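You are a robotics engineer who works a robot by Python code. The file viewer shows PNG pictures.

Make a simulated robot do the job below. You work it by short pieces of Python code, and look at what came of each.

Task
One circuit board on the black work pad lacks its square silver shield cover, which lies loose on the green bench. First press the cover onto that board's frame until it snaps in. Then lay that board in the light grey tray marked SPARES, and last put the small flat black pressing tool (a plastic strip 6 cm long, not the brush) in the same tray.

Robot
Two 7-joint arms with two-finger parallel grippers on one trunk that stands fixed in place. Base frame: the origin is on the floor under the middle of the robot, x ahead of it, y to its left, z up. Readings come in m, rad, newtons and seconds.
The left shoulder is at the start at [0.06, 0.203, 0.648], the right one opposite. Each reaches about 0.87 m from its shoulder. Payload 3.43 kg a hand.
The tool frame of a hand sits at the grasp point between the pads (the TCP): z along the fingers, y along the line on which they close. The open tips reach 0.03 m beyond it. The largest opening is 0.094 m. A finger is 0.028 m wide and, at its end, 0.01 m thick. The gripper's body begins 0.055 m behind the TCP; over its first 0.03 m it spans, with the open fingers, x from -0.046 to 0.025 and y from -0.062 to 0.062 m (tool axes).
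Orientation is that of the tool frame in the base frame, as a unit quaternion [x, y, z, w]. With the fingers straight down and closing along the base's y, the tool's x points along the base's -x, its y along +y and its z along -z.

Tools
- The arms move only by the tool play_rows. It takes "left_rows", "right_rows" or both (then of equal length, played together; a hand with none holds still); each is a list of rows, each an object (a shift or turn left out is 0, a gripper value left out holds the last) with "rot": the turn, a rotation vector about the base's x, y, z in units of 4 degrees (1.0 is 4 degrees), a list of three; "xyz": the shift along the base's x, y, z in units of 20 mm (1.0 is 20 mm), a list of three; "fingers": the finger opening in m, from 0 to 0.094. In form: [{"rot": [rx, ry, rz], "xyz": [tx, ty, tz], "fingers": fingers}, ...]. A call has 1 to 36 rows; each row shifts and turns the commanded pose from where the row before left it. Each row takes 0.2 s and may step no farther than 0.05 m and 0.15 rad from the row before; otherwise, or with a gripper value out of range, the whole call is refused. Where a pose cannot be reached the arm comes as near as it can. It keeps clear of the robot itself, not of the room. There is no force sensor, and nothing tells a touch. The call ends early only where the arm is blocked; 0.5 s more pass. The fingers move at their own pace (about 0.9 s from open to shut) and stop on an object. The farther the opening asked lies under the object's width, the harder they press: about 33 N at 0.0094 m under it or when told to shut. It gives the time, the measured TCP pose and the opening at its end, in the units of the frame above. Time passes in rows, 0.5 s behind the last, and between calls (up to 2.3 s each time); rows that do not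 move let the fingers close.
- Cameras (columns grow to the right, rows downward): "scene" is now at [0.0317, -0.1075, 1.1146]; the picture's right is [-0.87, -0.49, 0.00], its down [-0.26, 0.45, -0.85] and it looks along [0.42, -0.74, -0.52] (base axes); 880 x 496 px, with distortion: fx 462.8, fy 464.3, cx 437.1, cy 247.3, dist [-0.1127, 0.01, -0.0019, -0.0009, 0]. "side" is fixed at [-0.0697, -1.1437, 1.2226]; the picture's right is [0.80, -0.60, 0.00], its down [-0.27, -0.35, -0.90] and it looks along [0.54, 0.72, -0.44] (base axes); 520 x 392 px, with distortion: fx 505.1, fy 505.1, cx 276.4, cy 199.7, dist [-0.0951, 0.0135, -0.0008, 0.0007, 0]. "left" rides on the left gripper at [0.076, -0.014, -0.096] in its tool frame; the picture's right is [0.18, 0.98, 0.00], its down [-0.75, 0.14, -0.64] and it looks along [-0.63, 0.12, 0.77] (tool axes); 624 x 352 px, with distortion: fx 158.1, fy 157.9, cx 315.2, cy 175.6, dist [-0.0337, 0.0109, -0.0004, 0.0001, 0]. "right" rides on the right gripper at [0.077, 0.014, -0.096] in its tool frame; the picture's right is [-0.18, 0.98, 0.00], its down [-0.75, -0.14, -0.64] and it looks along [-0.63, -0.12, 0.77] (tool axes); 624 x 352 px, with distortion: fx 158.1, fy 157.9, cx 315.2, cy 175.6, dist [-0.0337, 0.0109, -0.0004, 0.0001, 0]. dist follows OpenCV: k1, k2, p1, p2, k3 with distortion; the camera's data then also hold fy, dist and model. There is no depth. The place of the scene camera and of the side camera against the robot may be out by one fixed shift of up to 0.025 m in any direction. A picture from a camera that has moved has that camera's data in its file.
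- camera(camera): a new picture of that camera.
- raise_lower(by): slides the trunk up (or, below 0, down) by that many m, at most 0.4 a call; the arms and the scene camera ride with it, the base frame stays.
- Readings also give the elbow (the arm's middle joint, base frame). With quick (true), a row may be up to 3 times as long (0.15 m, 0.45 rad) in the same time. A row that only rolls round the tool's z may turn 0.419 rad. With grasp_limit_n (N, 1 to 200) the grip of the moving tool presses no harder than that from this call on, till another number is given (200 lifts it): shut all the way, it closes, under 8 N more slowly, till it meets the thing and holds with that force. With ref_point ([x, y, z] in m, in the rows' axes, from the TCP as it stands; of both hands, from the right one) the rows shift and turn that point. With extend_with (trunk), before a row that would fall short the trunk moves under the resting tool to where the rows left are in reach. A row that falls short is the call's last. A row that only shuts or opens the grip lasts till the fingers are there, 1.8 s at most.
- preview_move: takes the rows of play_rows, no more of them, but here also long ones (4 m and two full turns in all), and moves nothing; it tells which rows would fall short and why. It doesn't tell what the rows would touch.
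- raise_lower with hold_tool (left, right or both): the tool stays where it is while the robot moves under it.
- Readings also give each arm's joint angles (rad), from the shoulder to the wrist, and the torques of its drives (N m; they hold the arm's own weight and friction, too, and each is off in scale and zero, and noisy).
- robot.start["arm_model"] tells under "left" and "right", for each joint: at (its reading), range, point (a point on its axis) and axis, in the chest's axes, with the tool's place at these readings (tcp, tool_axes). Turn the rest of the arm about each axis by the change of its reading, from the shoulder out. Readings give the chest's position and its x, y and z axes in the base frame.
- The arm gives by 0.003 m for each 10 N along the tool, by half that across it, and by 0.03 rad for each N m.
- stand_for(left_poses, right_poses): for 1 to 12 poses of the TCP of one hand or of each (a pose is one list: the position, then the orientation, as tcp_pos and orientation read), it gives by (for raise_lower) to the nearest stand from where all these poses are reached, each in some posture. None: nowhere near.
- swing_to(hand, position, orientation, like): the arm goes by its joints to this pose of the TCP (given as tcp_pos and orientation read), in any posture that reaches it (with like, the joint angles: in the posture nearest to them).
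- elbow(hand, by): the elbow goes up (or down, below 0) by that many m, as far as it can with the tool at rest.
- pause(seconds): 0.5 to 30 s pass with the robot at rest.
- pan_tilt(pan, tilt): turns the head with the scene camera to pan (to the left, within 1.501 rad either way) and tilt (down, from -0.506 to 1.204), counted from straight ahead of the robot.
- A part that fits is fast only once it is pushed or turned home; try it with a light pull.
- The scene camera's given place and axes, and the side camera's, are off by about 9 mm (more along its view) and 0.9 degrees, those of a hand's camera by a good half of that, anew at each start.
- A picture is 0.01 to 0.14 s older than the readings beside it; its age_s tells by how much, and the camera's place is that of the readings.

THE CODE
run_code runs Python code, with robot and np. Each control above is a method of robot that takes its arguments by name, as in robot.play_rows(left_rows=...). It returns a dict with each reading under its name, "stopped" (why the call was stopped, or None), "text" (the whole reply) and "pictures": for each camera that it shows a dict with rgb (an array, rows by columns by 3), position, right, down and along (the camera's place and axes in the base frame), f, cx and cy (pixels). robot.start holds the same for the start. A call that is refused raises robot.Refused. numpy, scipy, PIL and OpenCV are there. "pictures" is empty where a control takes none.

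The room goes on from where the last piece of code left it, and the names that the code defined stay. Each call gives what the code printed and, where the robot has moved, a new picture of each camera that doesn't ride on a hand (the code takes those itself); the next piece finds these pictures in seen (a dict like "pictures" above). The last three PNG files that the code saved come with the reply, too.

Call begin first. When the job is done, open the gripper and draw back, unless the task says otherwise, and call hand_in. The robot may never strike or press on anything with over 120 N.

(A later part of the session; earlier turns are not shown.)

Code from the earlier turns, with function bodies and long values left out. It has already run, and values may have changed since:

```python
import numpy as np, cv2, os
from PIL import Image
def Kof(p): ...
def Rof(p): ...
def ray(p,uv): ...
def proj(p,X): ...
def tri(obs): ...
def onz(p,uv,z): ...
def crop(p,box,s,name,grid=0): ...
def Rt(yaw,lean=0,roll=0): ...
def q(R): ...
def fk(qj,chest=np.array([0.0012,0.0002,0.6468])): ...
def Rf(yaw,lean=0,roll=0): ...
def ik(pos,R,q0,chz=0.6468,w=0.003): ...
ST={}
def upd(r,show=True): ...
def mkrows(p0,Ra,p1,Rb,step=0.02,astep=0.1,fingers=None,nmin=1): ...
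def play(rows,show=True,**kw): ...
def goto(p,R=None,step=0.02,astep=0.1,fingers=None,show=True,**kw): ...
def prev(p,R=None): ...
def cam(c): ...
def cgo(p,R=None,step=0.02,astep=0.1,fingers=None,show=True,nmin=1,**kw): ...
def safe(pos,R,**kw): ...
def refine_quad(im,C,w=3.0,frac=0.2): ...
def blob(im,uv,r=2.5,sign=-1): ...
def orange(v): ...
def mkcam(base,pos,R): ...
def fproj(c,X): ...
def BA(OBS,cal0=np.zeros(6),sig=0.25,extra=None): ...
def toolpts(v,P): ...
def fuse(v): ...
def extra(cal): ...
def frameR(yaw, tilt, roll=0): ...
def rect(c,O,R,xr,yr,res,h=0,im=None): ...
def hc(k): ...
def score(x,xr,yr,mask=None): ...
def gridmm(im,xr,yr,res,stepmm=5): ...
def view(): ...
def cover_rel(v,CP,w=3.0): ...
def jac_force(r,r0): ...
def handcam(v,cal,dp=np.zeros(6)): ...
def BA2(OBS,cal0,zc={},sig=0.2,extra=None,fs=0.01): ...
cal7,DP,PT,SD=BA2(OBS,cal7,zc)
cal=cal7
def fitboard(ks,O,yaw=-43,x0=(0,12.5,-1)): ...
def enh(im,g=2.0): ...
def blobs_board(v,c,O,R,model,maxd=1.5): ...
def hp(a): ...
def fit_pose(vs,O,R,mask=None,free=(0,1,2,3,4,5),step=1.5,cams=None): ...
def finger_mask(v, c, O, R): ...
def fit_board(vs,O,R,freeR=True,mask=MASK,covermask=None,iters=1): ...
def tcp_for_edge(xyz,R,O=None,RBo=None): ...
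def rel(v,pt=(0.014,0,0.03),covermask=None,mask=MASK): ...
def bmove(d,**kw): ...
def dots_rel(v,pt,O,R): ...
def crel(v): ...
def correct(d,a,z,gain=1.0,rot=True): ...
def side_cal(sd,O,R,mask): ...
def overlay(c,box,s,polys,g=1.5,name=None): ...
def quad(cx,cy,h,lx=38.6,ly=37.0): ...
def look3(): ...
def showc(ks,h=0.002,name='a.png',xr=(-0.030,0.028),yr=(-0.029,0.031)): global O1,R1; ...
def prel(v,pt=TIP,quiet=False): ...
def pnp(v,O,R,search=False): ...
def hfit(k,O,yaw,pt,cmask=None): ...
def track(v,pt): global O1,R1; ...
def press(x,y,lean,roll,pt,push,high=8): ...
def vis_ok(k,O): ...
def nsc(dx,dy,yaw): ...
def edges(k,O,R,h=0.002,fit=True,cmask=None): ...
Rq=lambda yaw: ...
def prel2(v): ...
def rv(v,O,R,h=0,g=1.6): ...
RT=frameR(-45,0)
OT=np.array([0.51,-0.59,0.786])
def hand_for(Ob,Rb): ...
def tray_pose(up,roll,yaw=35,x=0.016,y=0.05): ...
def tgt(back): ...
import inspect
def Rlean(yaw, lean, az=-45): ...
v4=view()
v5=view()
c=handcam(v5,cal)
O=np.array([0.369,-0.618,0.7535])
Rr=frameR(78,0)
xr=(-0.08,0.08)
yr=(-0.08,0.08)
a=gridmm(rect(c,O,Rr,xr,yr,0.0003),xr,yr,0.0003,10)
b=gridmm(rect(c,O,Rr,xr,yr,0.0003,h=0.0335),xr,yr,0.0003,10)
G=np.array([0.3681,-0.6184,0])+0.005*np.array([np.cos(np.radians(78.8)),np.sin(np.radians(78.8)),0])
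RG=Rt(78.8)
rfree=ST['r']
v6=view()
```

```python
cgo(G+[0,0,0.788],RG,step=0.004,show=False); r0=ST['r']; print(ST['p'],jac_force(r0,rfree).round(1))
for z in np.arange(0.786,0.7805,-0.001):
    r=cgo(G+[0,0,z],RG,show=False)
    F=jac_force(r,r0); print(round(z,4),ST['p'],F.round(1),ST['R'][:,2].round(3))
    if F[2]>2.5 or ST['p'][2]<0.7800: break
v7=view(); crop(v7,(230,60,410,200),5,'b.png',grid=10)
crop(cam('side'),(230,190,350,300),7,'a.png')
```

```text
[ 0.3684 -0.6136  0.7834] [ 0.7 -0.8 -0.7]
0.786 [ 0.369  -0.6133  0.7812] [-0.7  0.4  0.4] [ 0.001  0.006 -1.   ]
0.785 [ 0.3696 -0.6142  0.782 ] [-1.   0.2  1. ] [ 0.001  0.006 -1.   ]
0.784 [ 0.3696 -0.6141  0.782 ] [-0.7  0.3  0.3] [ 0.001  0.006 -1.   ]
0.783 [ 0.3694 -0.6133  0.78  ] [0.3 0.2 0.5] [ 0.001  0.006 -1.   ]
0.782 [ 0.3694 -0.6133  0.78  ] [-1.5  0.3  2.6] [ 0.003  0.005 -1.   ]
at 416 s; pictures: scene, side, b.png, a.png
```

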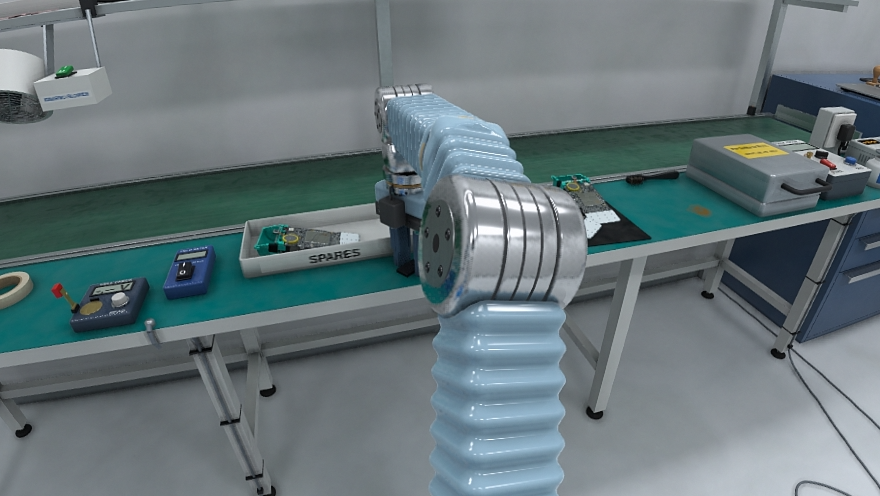

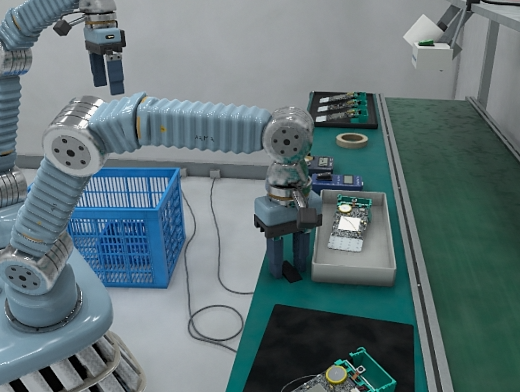

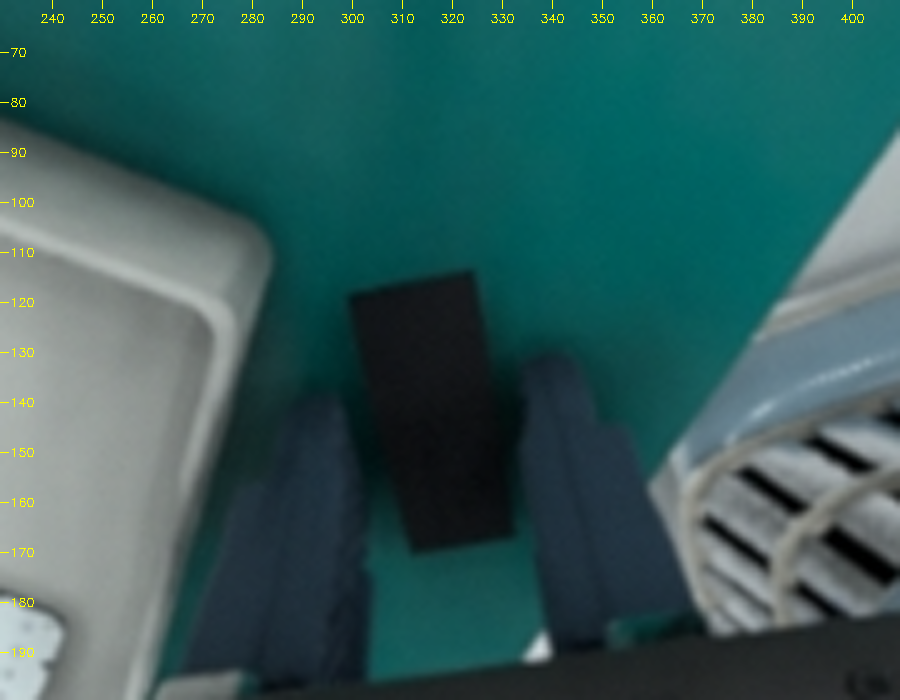

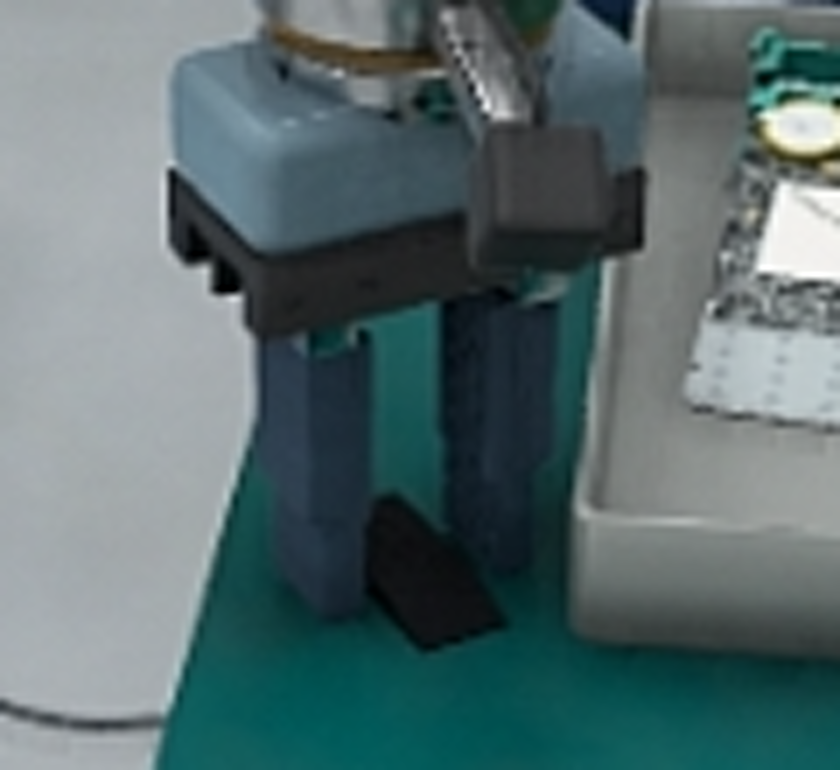

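```python
play([{'fingers':0.0},{},{}],grasp_limit_n=12)
v8=view(); crop(v8,(230,60,410,200),5,'a.png',grid=10)
print(ST['r']['right_finger_gap'])
if ST['r']['right_finger_gap']>0.015:
    cgo(G+[0,0,0.797],RG,step=0.003)
    v9=view(); crop(v9,(230,60,410,200),5,'b.png',grid=10)
    crop(cam('side'),(230,190,350,300),7,'c.png')
```

```text
t 417.1 stop None p [ 0.3694 -0.6133  0.78  ] z [ 0.0018  0.0041 -1.    ] y [-0.981   0.1942 -0.001 ] gap 0.0225 
   q [0.744, 0.229, -0.003, 1.164, -0.251, 1.508, -2.138] tau [-3.42, -13.04, 2.19, -5.58, -0.04, 0.02, -0.04] chz 0.6912
0.0225
t 418.6 None cmd [ 0.3691 -0.6135  0.797 ] err mm [-0.9  0.8 -1.7] deg [0.25 0.06 0.17] gap 0.0225 q [0.738, 0.227, -0.002, 1.119, -0.253, 1.553, -2.143] tau [-3.54, -14.43, 2.13, -6.5, 0.0, 0.01, 0.05] ch 0.6912
at 419 s; pictures: scene, side, a.png, b.png, c.png
```

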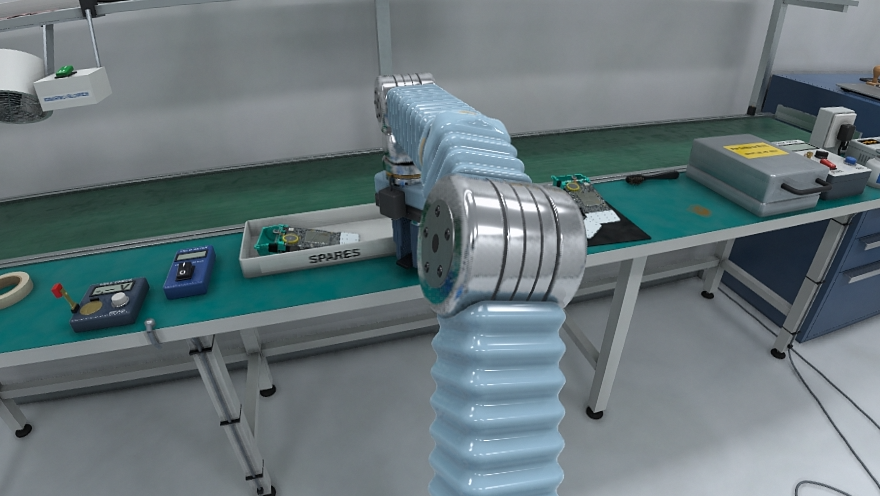

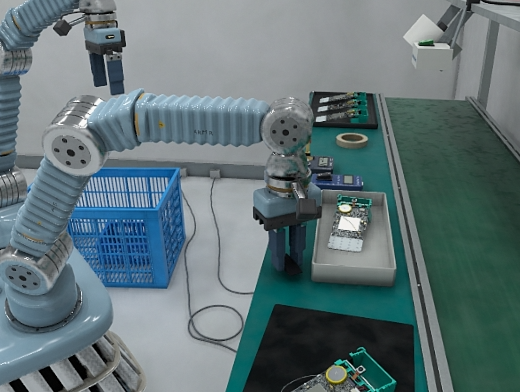

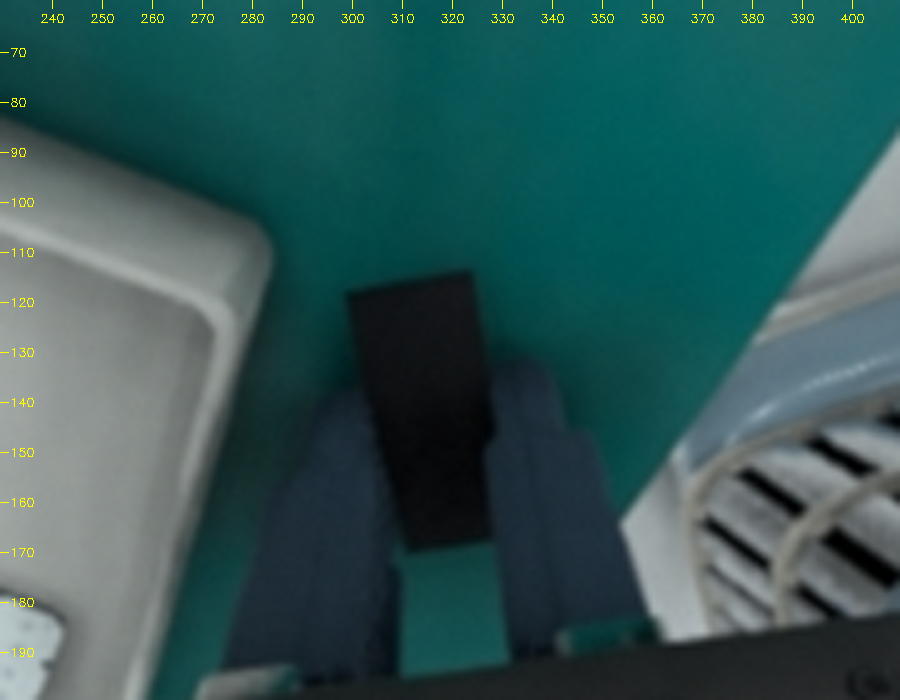

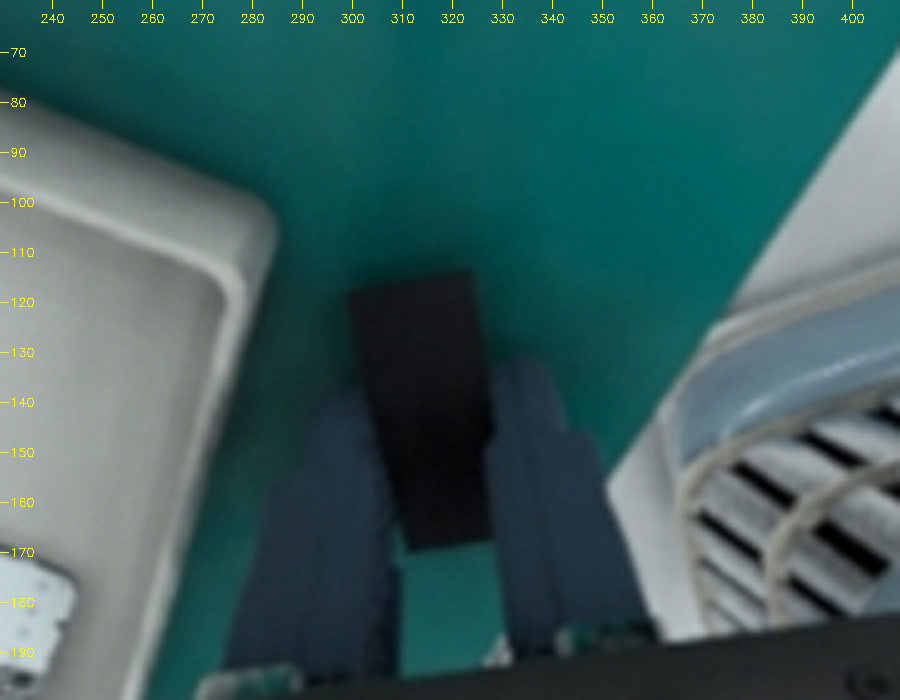

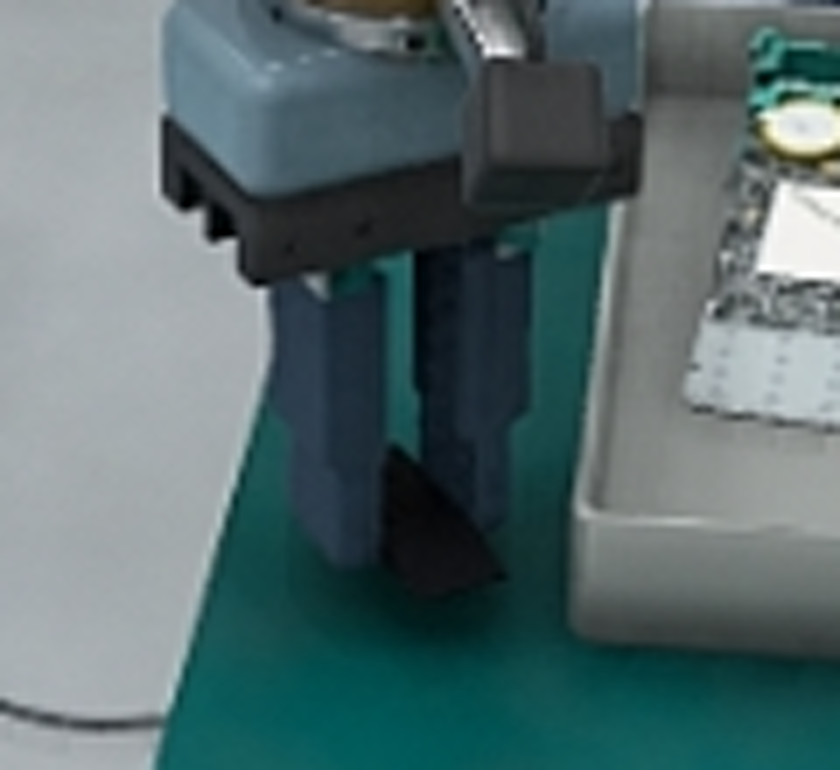

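```python
def tpose(x,y,ztip,lean,yaw=45):
    R=Rlean(yaw,lean); tip=OT+RT@[x,y,0]; tip[2]=ztip
    return tip-0.03*R[:,2],R
for a in [(0.008,-0.09,0.815,11),(0.008,-0.09,0.79,8),(0.008,-0.09,0.77,6),(0.008,-0.09,0.755,4)]:
    p,R=tpose(*a); print(a,p,ik(p,R,np.array(ST['r']['right_joint angles']),chz=0.6908,w=0.0003))
ok=safe(G+[0,0,0.85],Rlean(78.8,2),step=0.008)
if ok: ok=safe(*tpose(0.008,-0.09,0.82,12),step=0.01,astep=0.06)
v10=view(); crop(v10,(150,0,480,230),3,'b.png')
c=handcam(v10,cal); xr=(-0.07,0.11);yr=(-0.17,0.0)
O=OT.copy();O[2]=0.753
a=gridmm(rect(c,O,RT,xr,yr,0.0003),xr,yr,0.0003,10)
b=gridmm(rect(c,O,RT,xr,yr,0.0003,h=0.034),xr,yr,0.0003,10)
Image.fromarray(np.hstack([a,b])).save('a.png')
```

```text
(0.008, -0.09, 0.815, 11) [ 0.448  -0.6552  0.8444] (array([ 0.6565,  0.5522, -0.009 ,  0.4381, -0.2848,  1.7264, -1.5783]), np.float64(2.311293207995407e-06), np.float64(1.144028553611796e-05))
(0.008, -0.09, 0.79, 8) [ 0.4491 -0.6563  0.8197] (array([ 0.6724,  0.5707, -0.0074,  0.4784, -0.2774,  1.7187, -1.5743]), np.float64(1.8735359758550589e-06), np.float64(9.33938551823119e-06))
(0.008, -0.09, 0.77, 6) [ 0.4498 -0.6571  0.7998] (array([ 0.6846,  0.578 , -0.0058,  0.5257, -0.2723,  1.6983, -1.5689]), np.float64(1.491712387093519e-06), np.float64(7.436685411789327e-06))
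(0.008, -0.09, 0.755, 4) [ 0.4505 -0.6578  0.7849] (array([ 0.6931,  0.608 , -0.007 ,  0.5137, -0.2678,  1.7138, -1.5718]), np.float64(1.6161306341162612e-06), np.float64(8.037470391369495e-06))
t 420.5 None cmd [ 0.3691 -0.6135  0.85  ] err mm [-1.9  0.6 -3.7] deg [ 0.13 -0.09  0.08] gap 0.0225 q [0.71, 0.236, 0.005, 0.946, -0.267, 1.686, -2.154] tau [-3.55, -14.19, 2.01, -6.36, -0.02, -0.09, 0.07] ch 0.6912
t 423.2 None cmd [ 0.4476 -0.6549  0.8493] err mm [-2.3 -2.1 -4.1] deg [ 0.01 -0.2   0.46] gap 0.0225 q [0.637, 0.492, -0.061, 0.541, -0.248, 1.662, -1.583] tau [-4.79, -16.81, 1.12, -5.76, -0.03, -0.33, 0.08] ch 0.6912
at 423 s; pictures: scene, side, b.png, a.png
```

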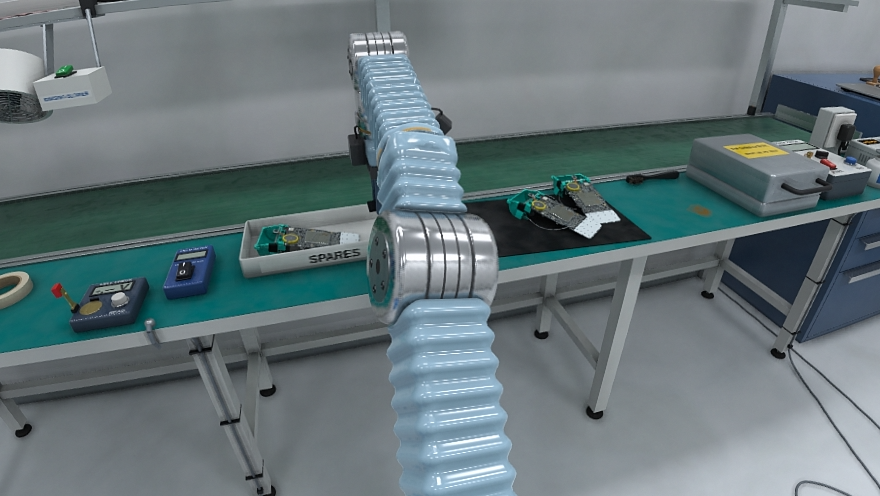

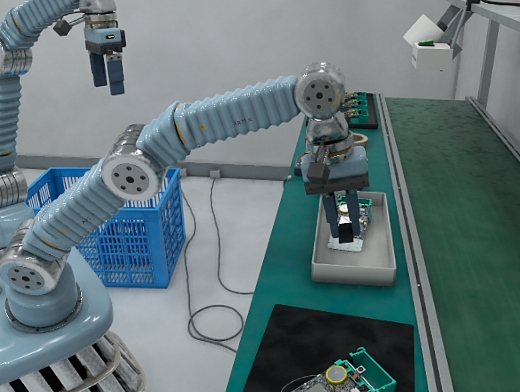

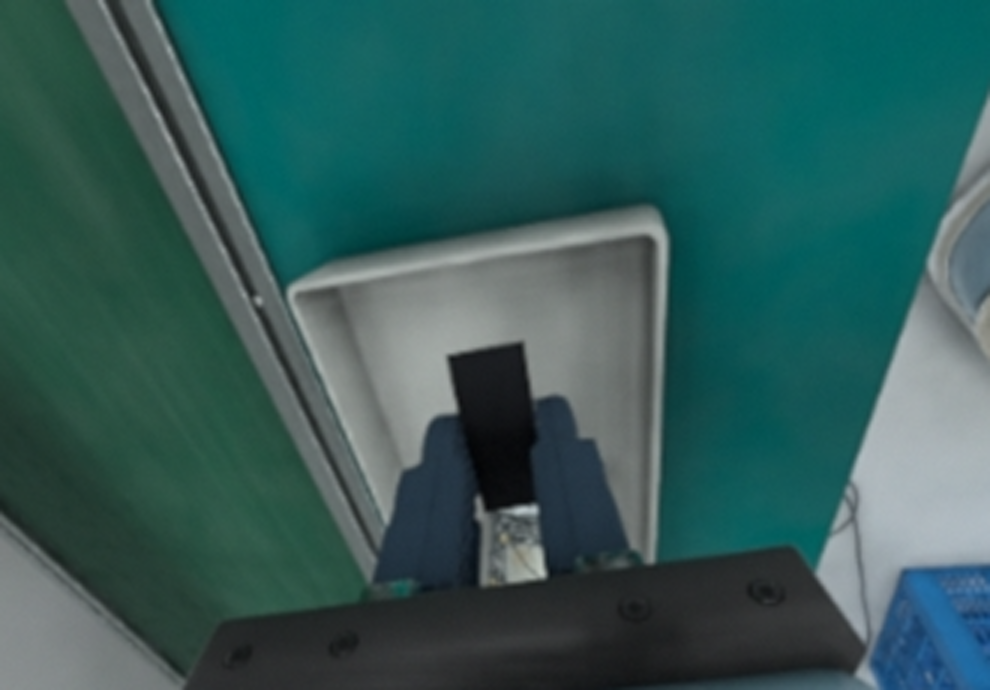

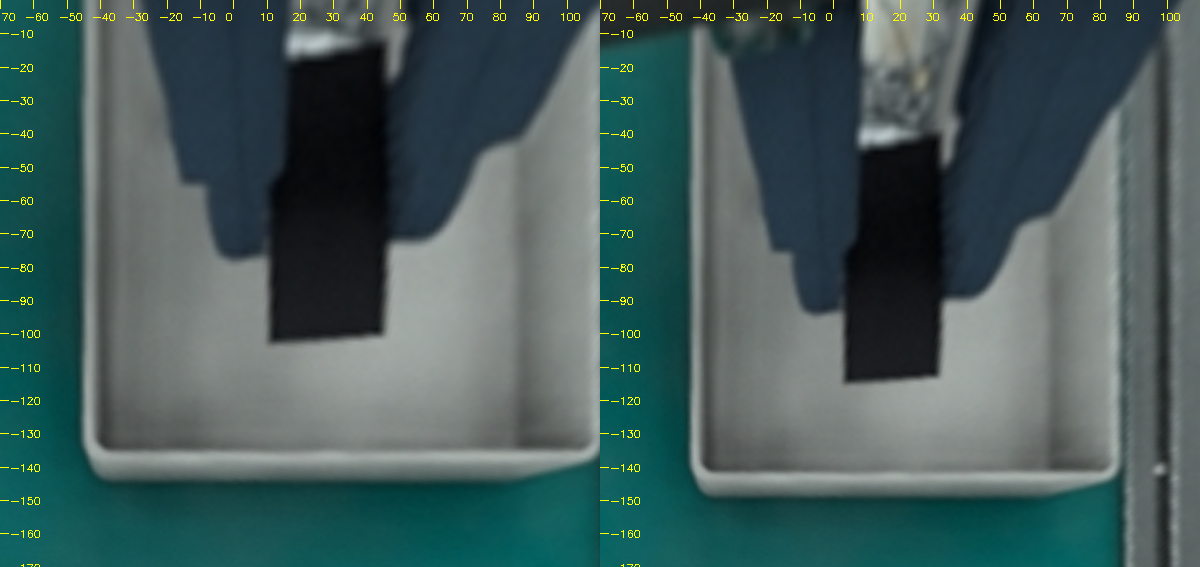

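```python
ok=safe(*tpose(0.008,-0.09,0.792,8),step=0.008)
ok=ok and safe(*tpose(0.008,-0.09,0.772,5),step=0.006)
ok=ok and safe(*tpose(0.008,-0.09,0.765,3),step=0.004)
r0=ST['r']
v11=view(); crop(v11,(200,20,440,210),4,'a.png')
if ok:
  for z in np.arange(0.763,0.7525,-0.001):
    r=cgo(*tpose(0.008,-0.09,z,3),show=False)
    F=jac_force(r,r0); tip=ST['p']+0.03*ST['R'][:,2]; print(round(z,4),tip,F.round(1),r['right_joint angles'][3],r['stopped'])
    if F[2]>2.5 or r['stopped']: break
v12=view(); crop(v12,(200,20,440,210),4,'b.png')
crop(cam('side'),(290,180,410,300),7,'c.png')
```

```text
t 424.4 None cmd [ 0.4491 -0.6563  0.8217] err mm [-0.8 -2.  -2.7] deg [-0.01 -0.15  0.27] gap 0.0225 q [0.653, 0.55, -0.063, 0.511, -0.239, 1.7, -1.585] tau [-4.4, -17.79, 1.04, -5.68, -0.01, -0.29, 0.0] ch 0.6912
t 425.7 None cmd [ 0.4502 -0.6574  0.8019] err mm [-0.4 -2.5 -3.6] deg [-0.06 -0.06  0.07] gap 0.0225 q [0.668, 0.597, -0.063, 0.48, -0.232, 1.733, -1.592] tau [-4.75, -18.69, 1.08, -5.68, -0.01, -0.18, 0.03] ch 0.6912
t 426.4 None cmd [ 0.4509 -0.6582  0.795 ] err mm [-0.2 -2.3 -3.3] deg [-0.15 -0.18  0.18] gap 0.0225 q [0.675, 0.665, -0.063, 0.367, -0.23, 1.81, -1.604] tau [-4.97, -18.7, 1.03, -6.1, 0.02, -0.08, 0.07] ch 0.6912
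0.763 [ 0.4513 -0.6607  0.7601] [0.4 0.4 0.1] 0.407 None
0.762 [ 0.4508 -0.6611  0.7585] [ 0.1 -0.5 -0.2] 0.431 None
0.761 [ 0.4525 -0.6607  0.759 ] [-0.2  0.6  0.6] 0.429 None
0.76 [ 0.4525 -0.6613  0.7565] [ 0.8 -0.2 -0.1] 0.44 None
0.759 [ 0.4502 -0.6611  0.7554] [-0.6 -1.9  1.5] 0.469 None
0.758 [ 0.4502 -0.6611  0.7553] [-1.4 -0.1  3.3] 0.457 None
at 430 s; pictures: scene, side, a.png, b.png, c.png
```

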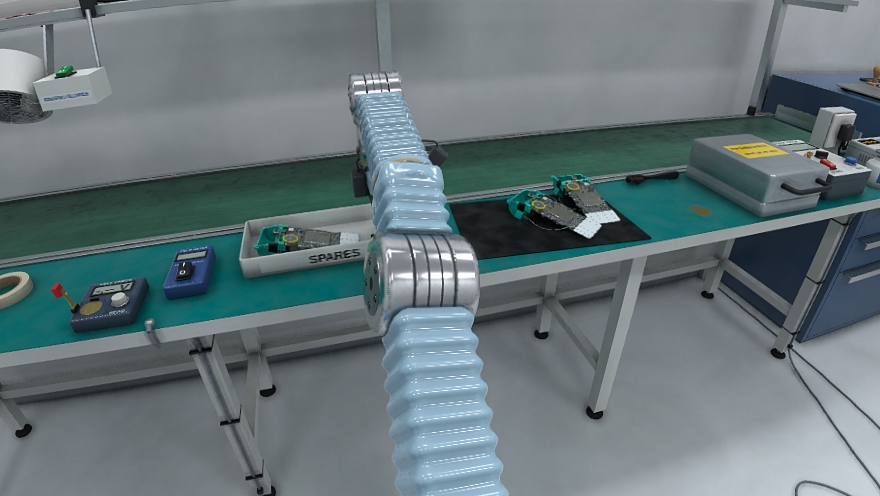

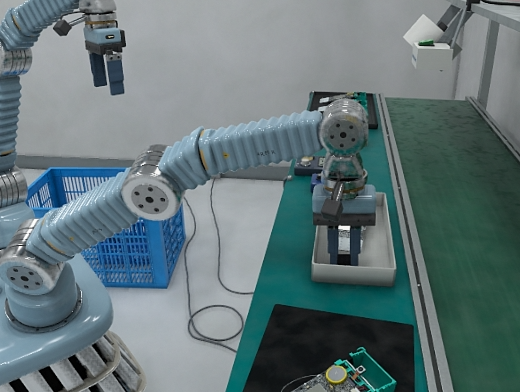

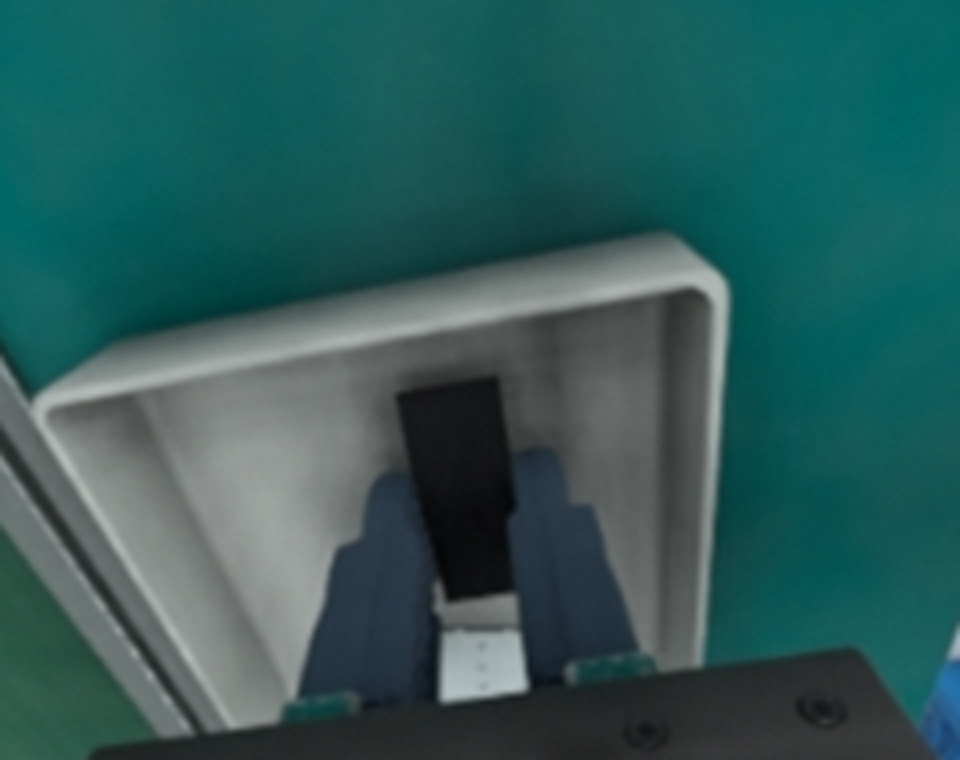

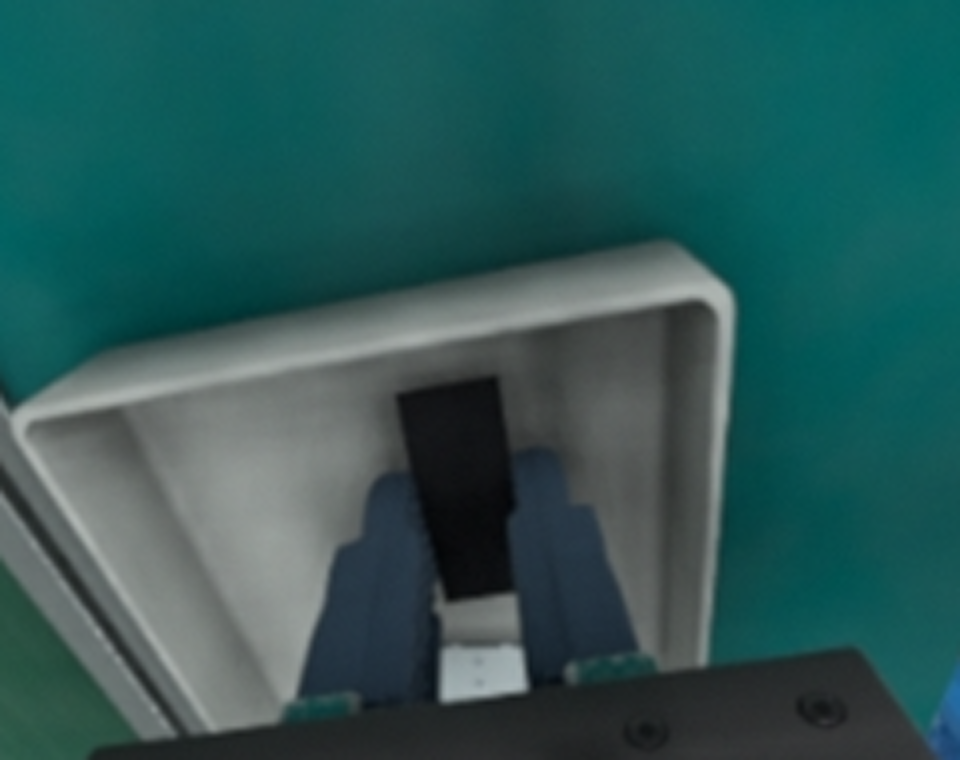

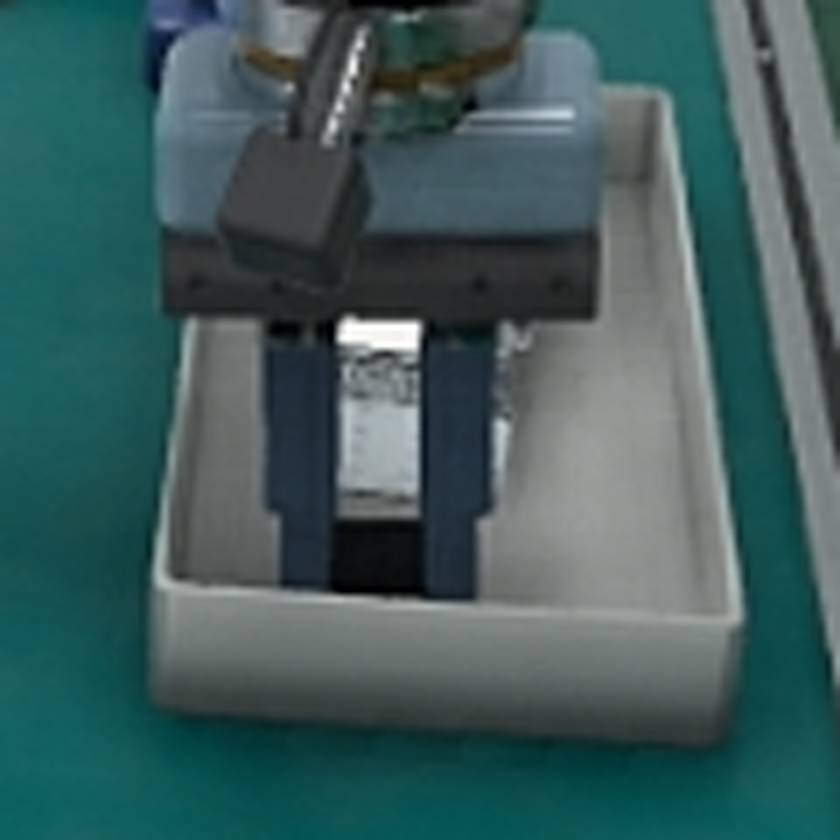

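```python
cgo(*tpose(0.008,-0.09,0.7588,3))
play([{'fingers':0.027},{},{'fingers':0.034},{},{}])
v13=view(); crop(v13,(200,20,440,210),4,'a.png')
ok=safe(*tpose(0.009,-0.09,0.772,5),step=0.004)
ok=ok and safe(*tpose(0.009,-0.09,0.795,8.5),step=0.008)
ok=ok and safe(*tpose(0.008,-0.09,0.83,14),step=0.01)
play([{'fingers':0.06},{'fingers':0.09},{},{}])
v14=view(); crop(v14,(200,20,440,210),4,'b.png')
```

```text
t 429.9 None cmd [ 0.4509 -0.6582  0.7888] err mm [-1.8 -1.7 -3.5] deg [-0.09 -0.03  0.18] gap 0.0225 q [0.677, 0.63, -0.063, 0.457, -0.23, 1.758, -1.595] tau [-5.04, -16.39, 1.54, -5.3, 0.32, -0.03, 0.08] ch 0.6912
t 431.5 stop None p [ 0.4499 -0.6592  0.7853] z [ 0.0417 -0.0325 -0.9986] y [-0.7082  0.7041 -0.0524] gap 0.0345 
   q [0.681, 0.639, -0.061, 0.438, -0.223, 1.772, -1.599] tau [-4.4, -16.8, 1.06, -5.03, 0.1, -0.06, 0.04] chz 0.6912
t 432.7 None cmd [ 0.4509 -0.6582  0.8019] err mm [ 0.5 -2.2 -3.9] deg [ 0.04 -0.01  0.33] gap 0.0342 q [0.67, 0.628, -0.063, 0.422, -0.23, 1.765, -1.599] tau [-4.74, -18.54, 0.94, -5.86, 0.02, -0.2, 0.03] ch 0.6912
t 433.7 None cmd [ 0.4496 -0.6569  0.8247] err mm [-0.8 -2.6 -4.2] deg [0.16 0.01 0.32] gap 0.0342 q [0.656, 0.557, -0.063, 0.487, -0.236, 1.71, -1.592] tau [-4.26, -17.9, 1.41, -5.8, 0.09, -0.28, 0.08] ch 0.6912
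t 435.3 None cmd [ 0.4469 -0.6542  0.8591] err mm [-1.1 -1.8 -3.6] deg [0.   0.13 0.37] gap 0.0342 q [0.627, 0.466, -0.065, 0.559, -0.251, 1.637, -1.578] tau [-4.06, -16.88, 1.28, -5.71, 0.09, -0.39, 0.08] ch 0.6912
t 436.7 stop None p [ 0.4458 -0.6562  0.8557] z [ 0.1675 -0.1689 -0.9713] y [-0.6916  0.682  -0.2378] gap 0.0904 
   q [0.627, 0.473, -0.065, 0.545, -0.251, 1.648, -1.58] tau [-4.34, -16.82, 1.26, -5.83, 0.02, -0.35, 0.06] chz 0.6912
at 437 s; pictures: scene, side, a.png, b.png
```

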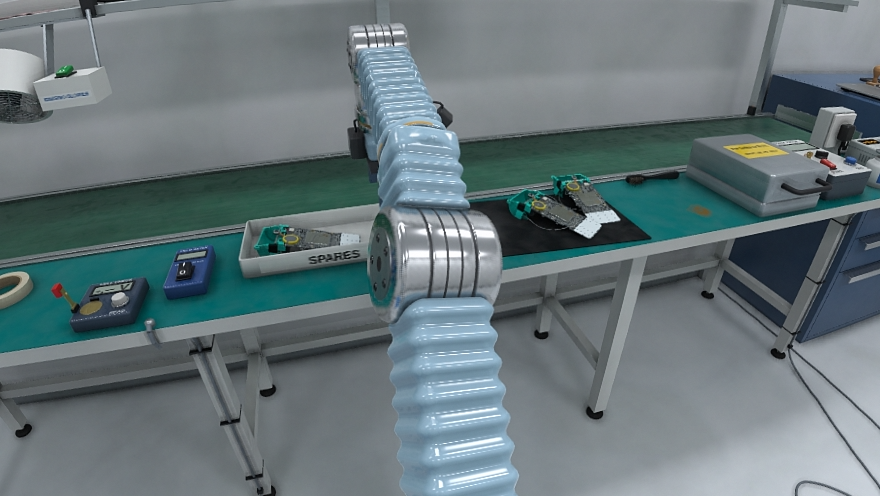

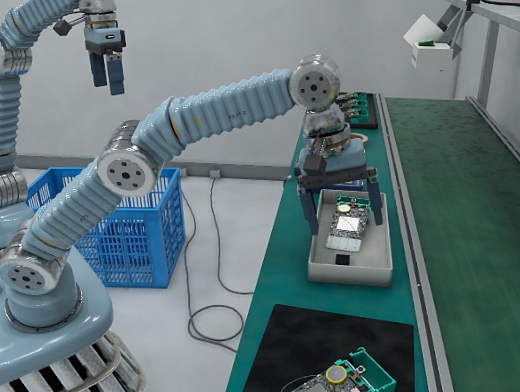

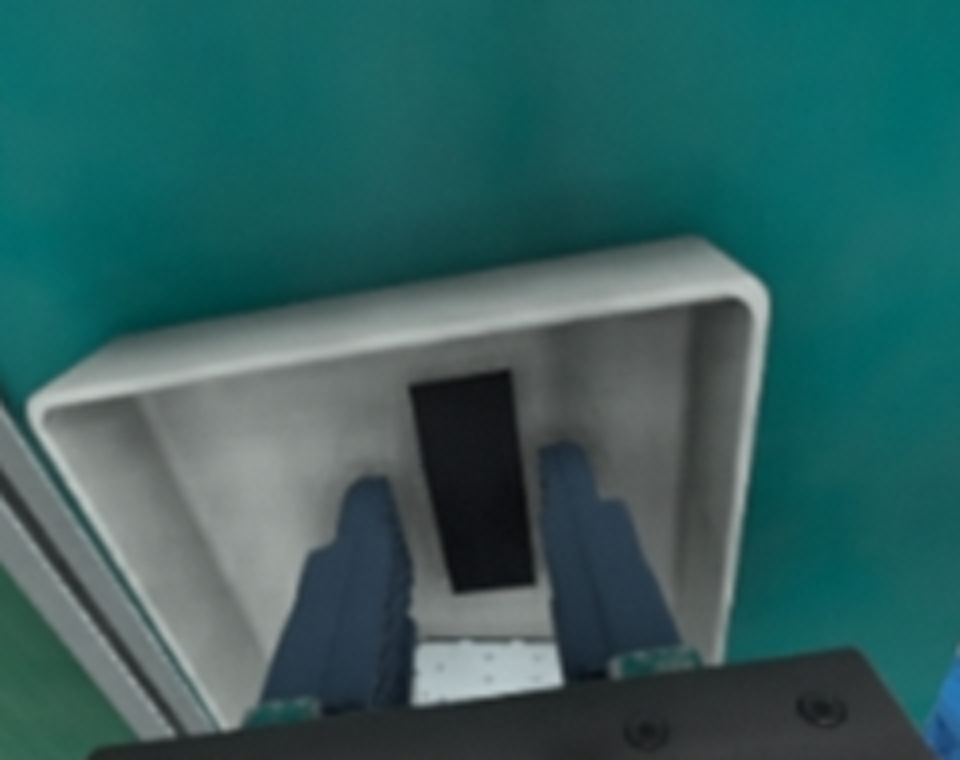

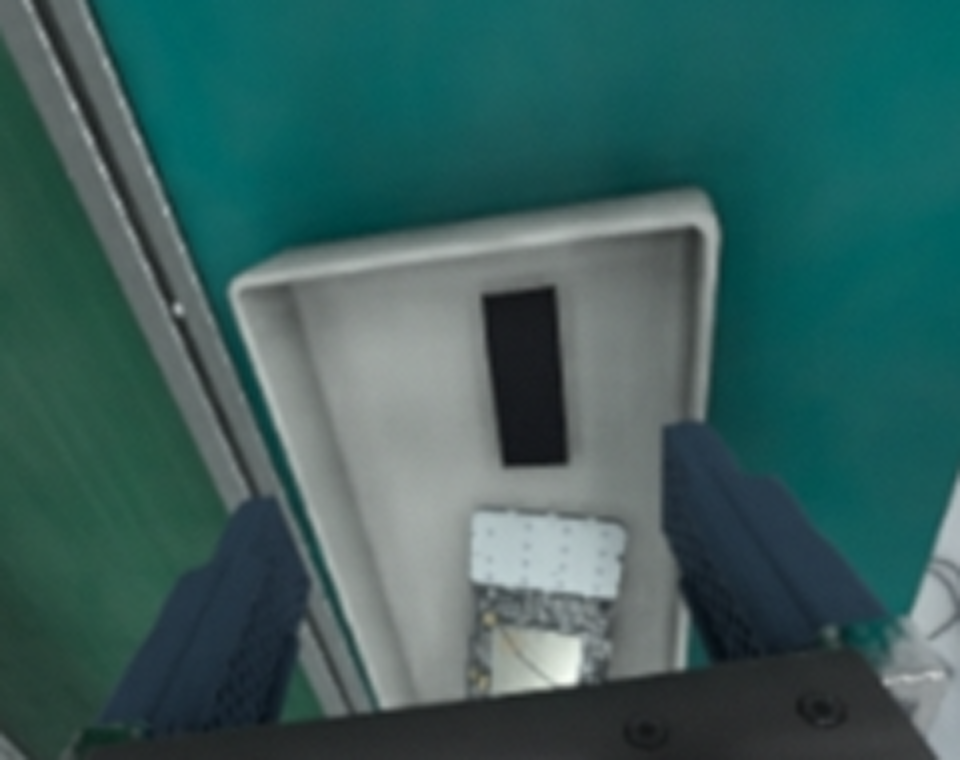

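```python
ok=safe(*tpose(0.0,0.06,0.835,30,yaw=40),step=0.015,astep=0.06)
robot.pause(seconds=1)
v15=view(); crop(v15,(220,20,420,200),5,'a.png')
ok=safe(np.array([0.43,-0.52,0.91]),Rlean(30,12),step=0.02,astep=0.08)
ok=ok and safe(np.array([0.33,-0.36,0.95]),Rt(0,5),step=0.025,astep=0.08)
robot.pause(seconds=1)
s=cam('scene'); crop(s,(220,160,680,300),2,'b.png')
s0=robot.start['pictures']; print(s0.keys(), s0['scene']['position'], s['position'])
sd=cam('side')
Image.fromarray(np.hstack([crop(s0['side'],(220,80,440,392),2,None),crop(sd,(220,80,440,392),2,None)])).save('c.png')
```

```text
t 439.4 None cmd [ 0.5418 -0.537   0.861 ] err mm [-1.8  1.2 -4.7] deg [0.14 0.15 0.17] gap 0.0904 q [0.26, 0.244, -0.054, 1.161, -0.553, 1.152, -1.005] tau [-4.62, -13.55, 2.63, -6.34, -0.24, -0.63, 0.06] ch 0.6912
t 442.2 None cmd [ 0.43 -0.52  0.91] err mm [-3.8 -1.1 -3.1] deg [ 0.15 -0.38  0.24] gap 0.0904 q [0.297, 0.12, -0.077, 1.059, -0.384, 1.611, -1.012] tau [-3.42, -10.08, 2.35, -6.05, -0.01, -0.21, 0.06] ch 0.6912
t 444.4 None cmd [ 0.33 -0.36  0.95] err mm [-1.9 -0.7 -7.2] deg [-0.22 -0.04 -0.12] gap 0.0904 q [0.229, -0.22, 0.192, 1.447, -0.312, 1.791, -0.141] tau [-1.59, -4.73, 2.8, -5.86, 0.15, -0.05, 0.08] ch 0.6928
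dict_keys(['scene', 'right', 'left', 'side']) [ 0.0317 -0.1075  1.1146] [ 0.0318 -0.1076  1.16  ]
at 445 s; pictures: scene, side, a.png, b.png, c.png
```

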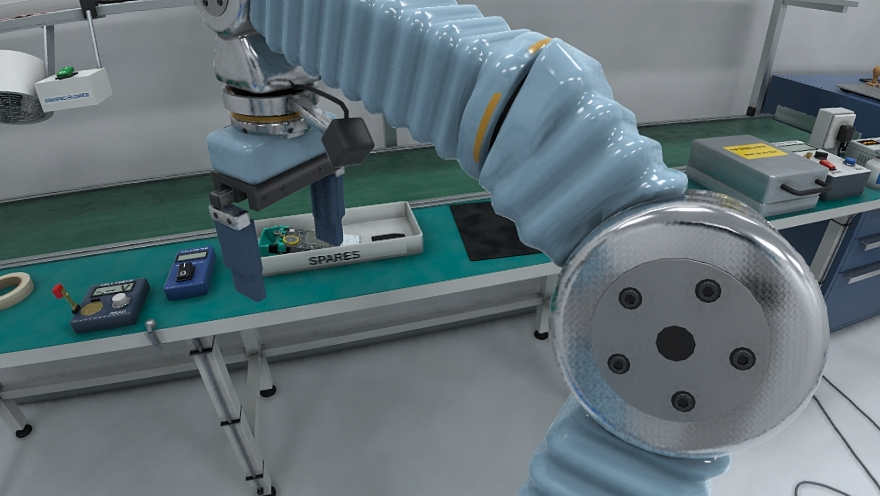

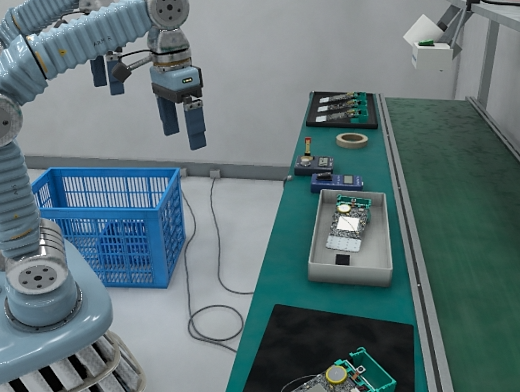

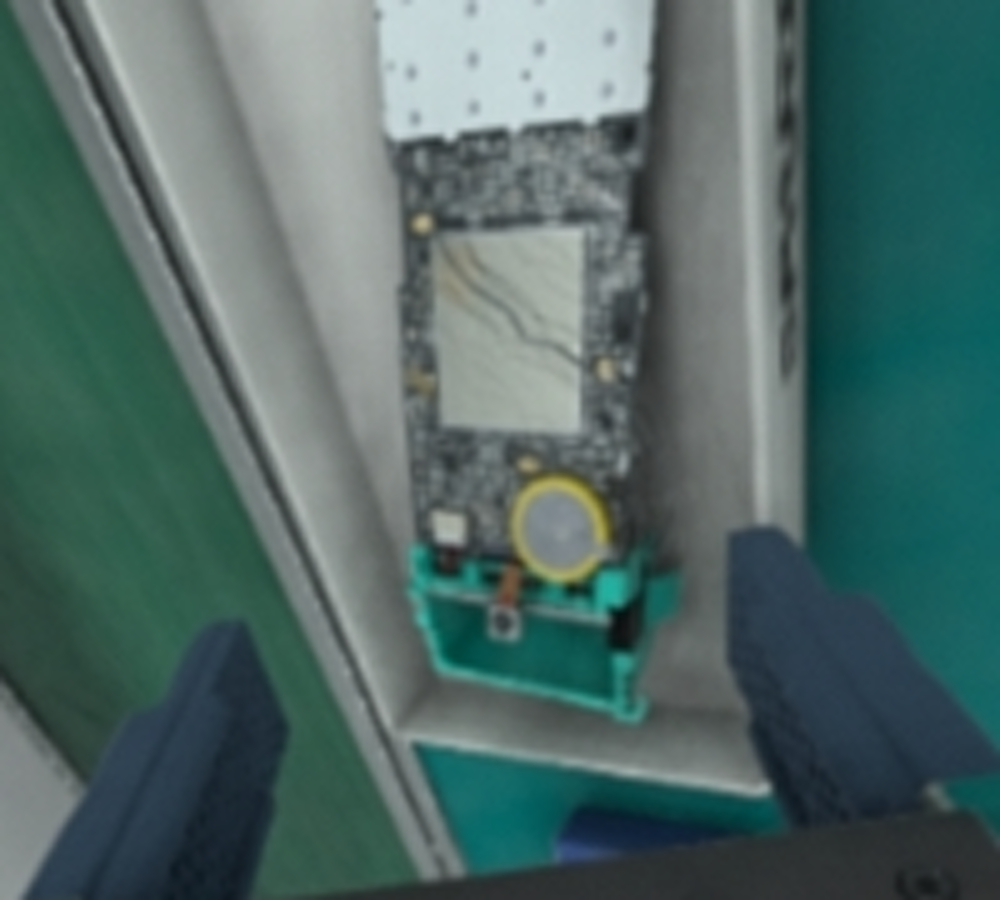

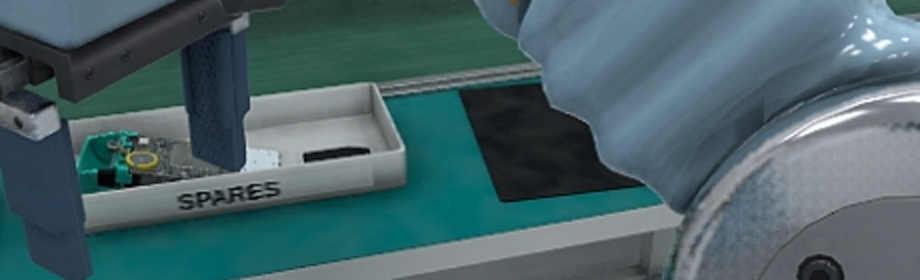

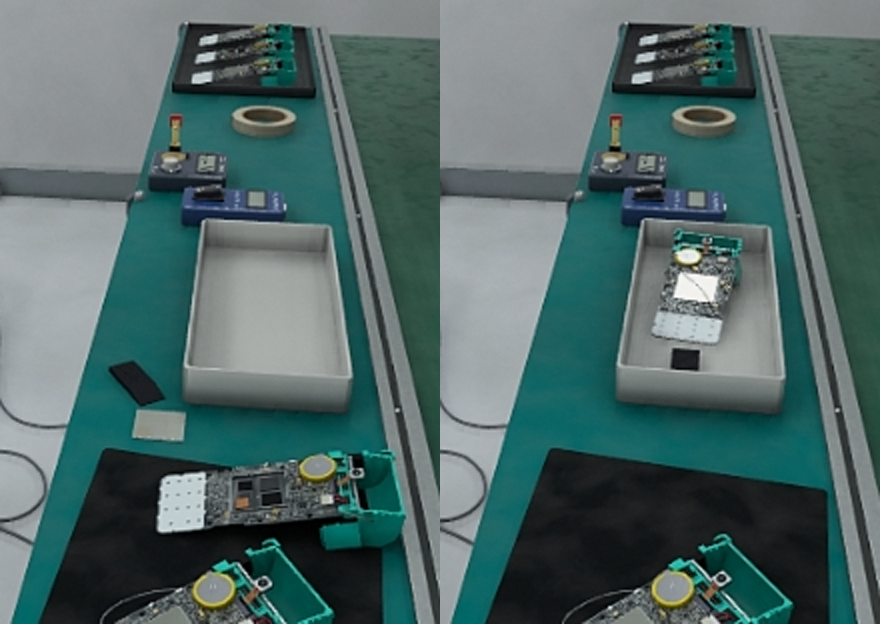

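Request:
hand_in()

```text
Handed in.
```

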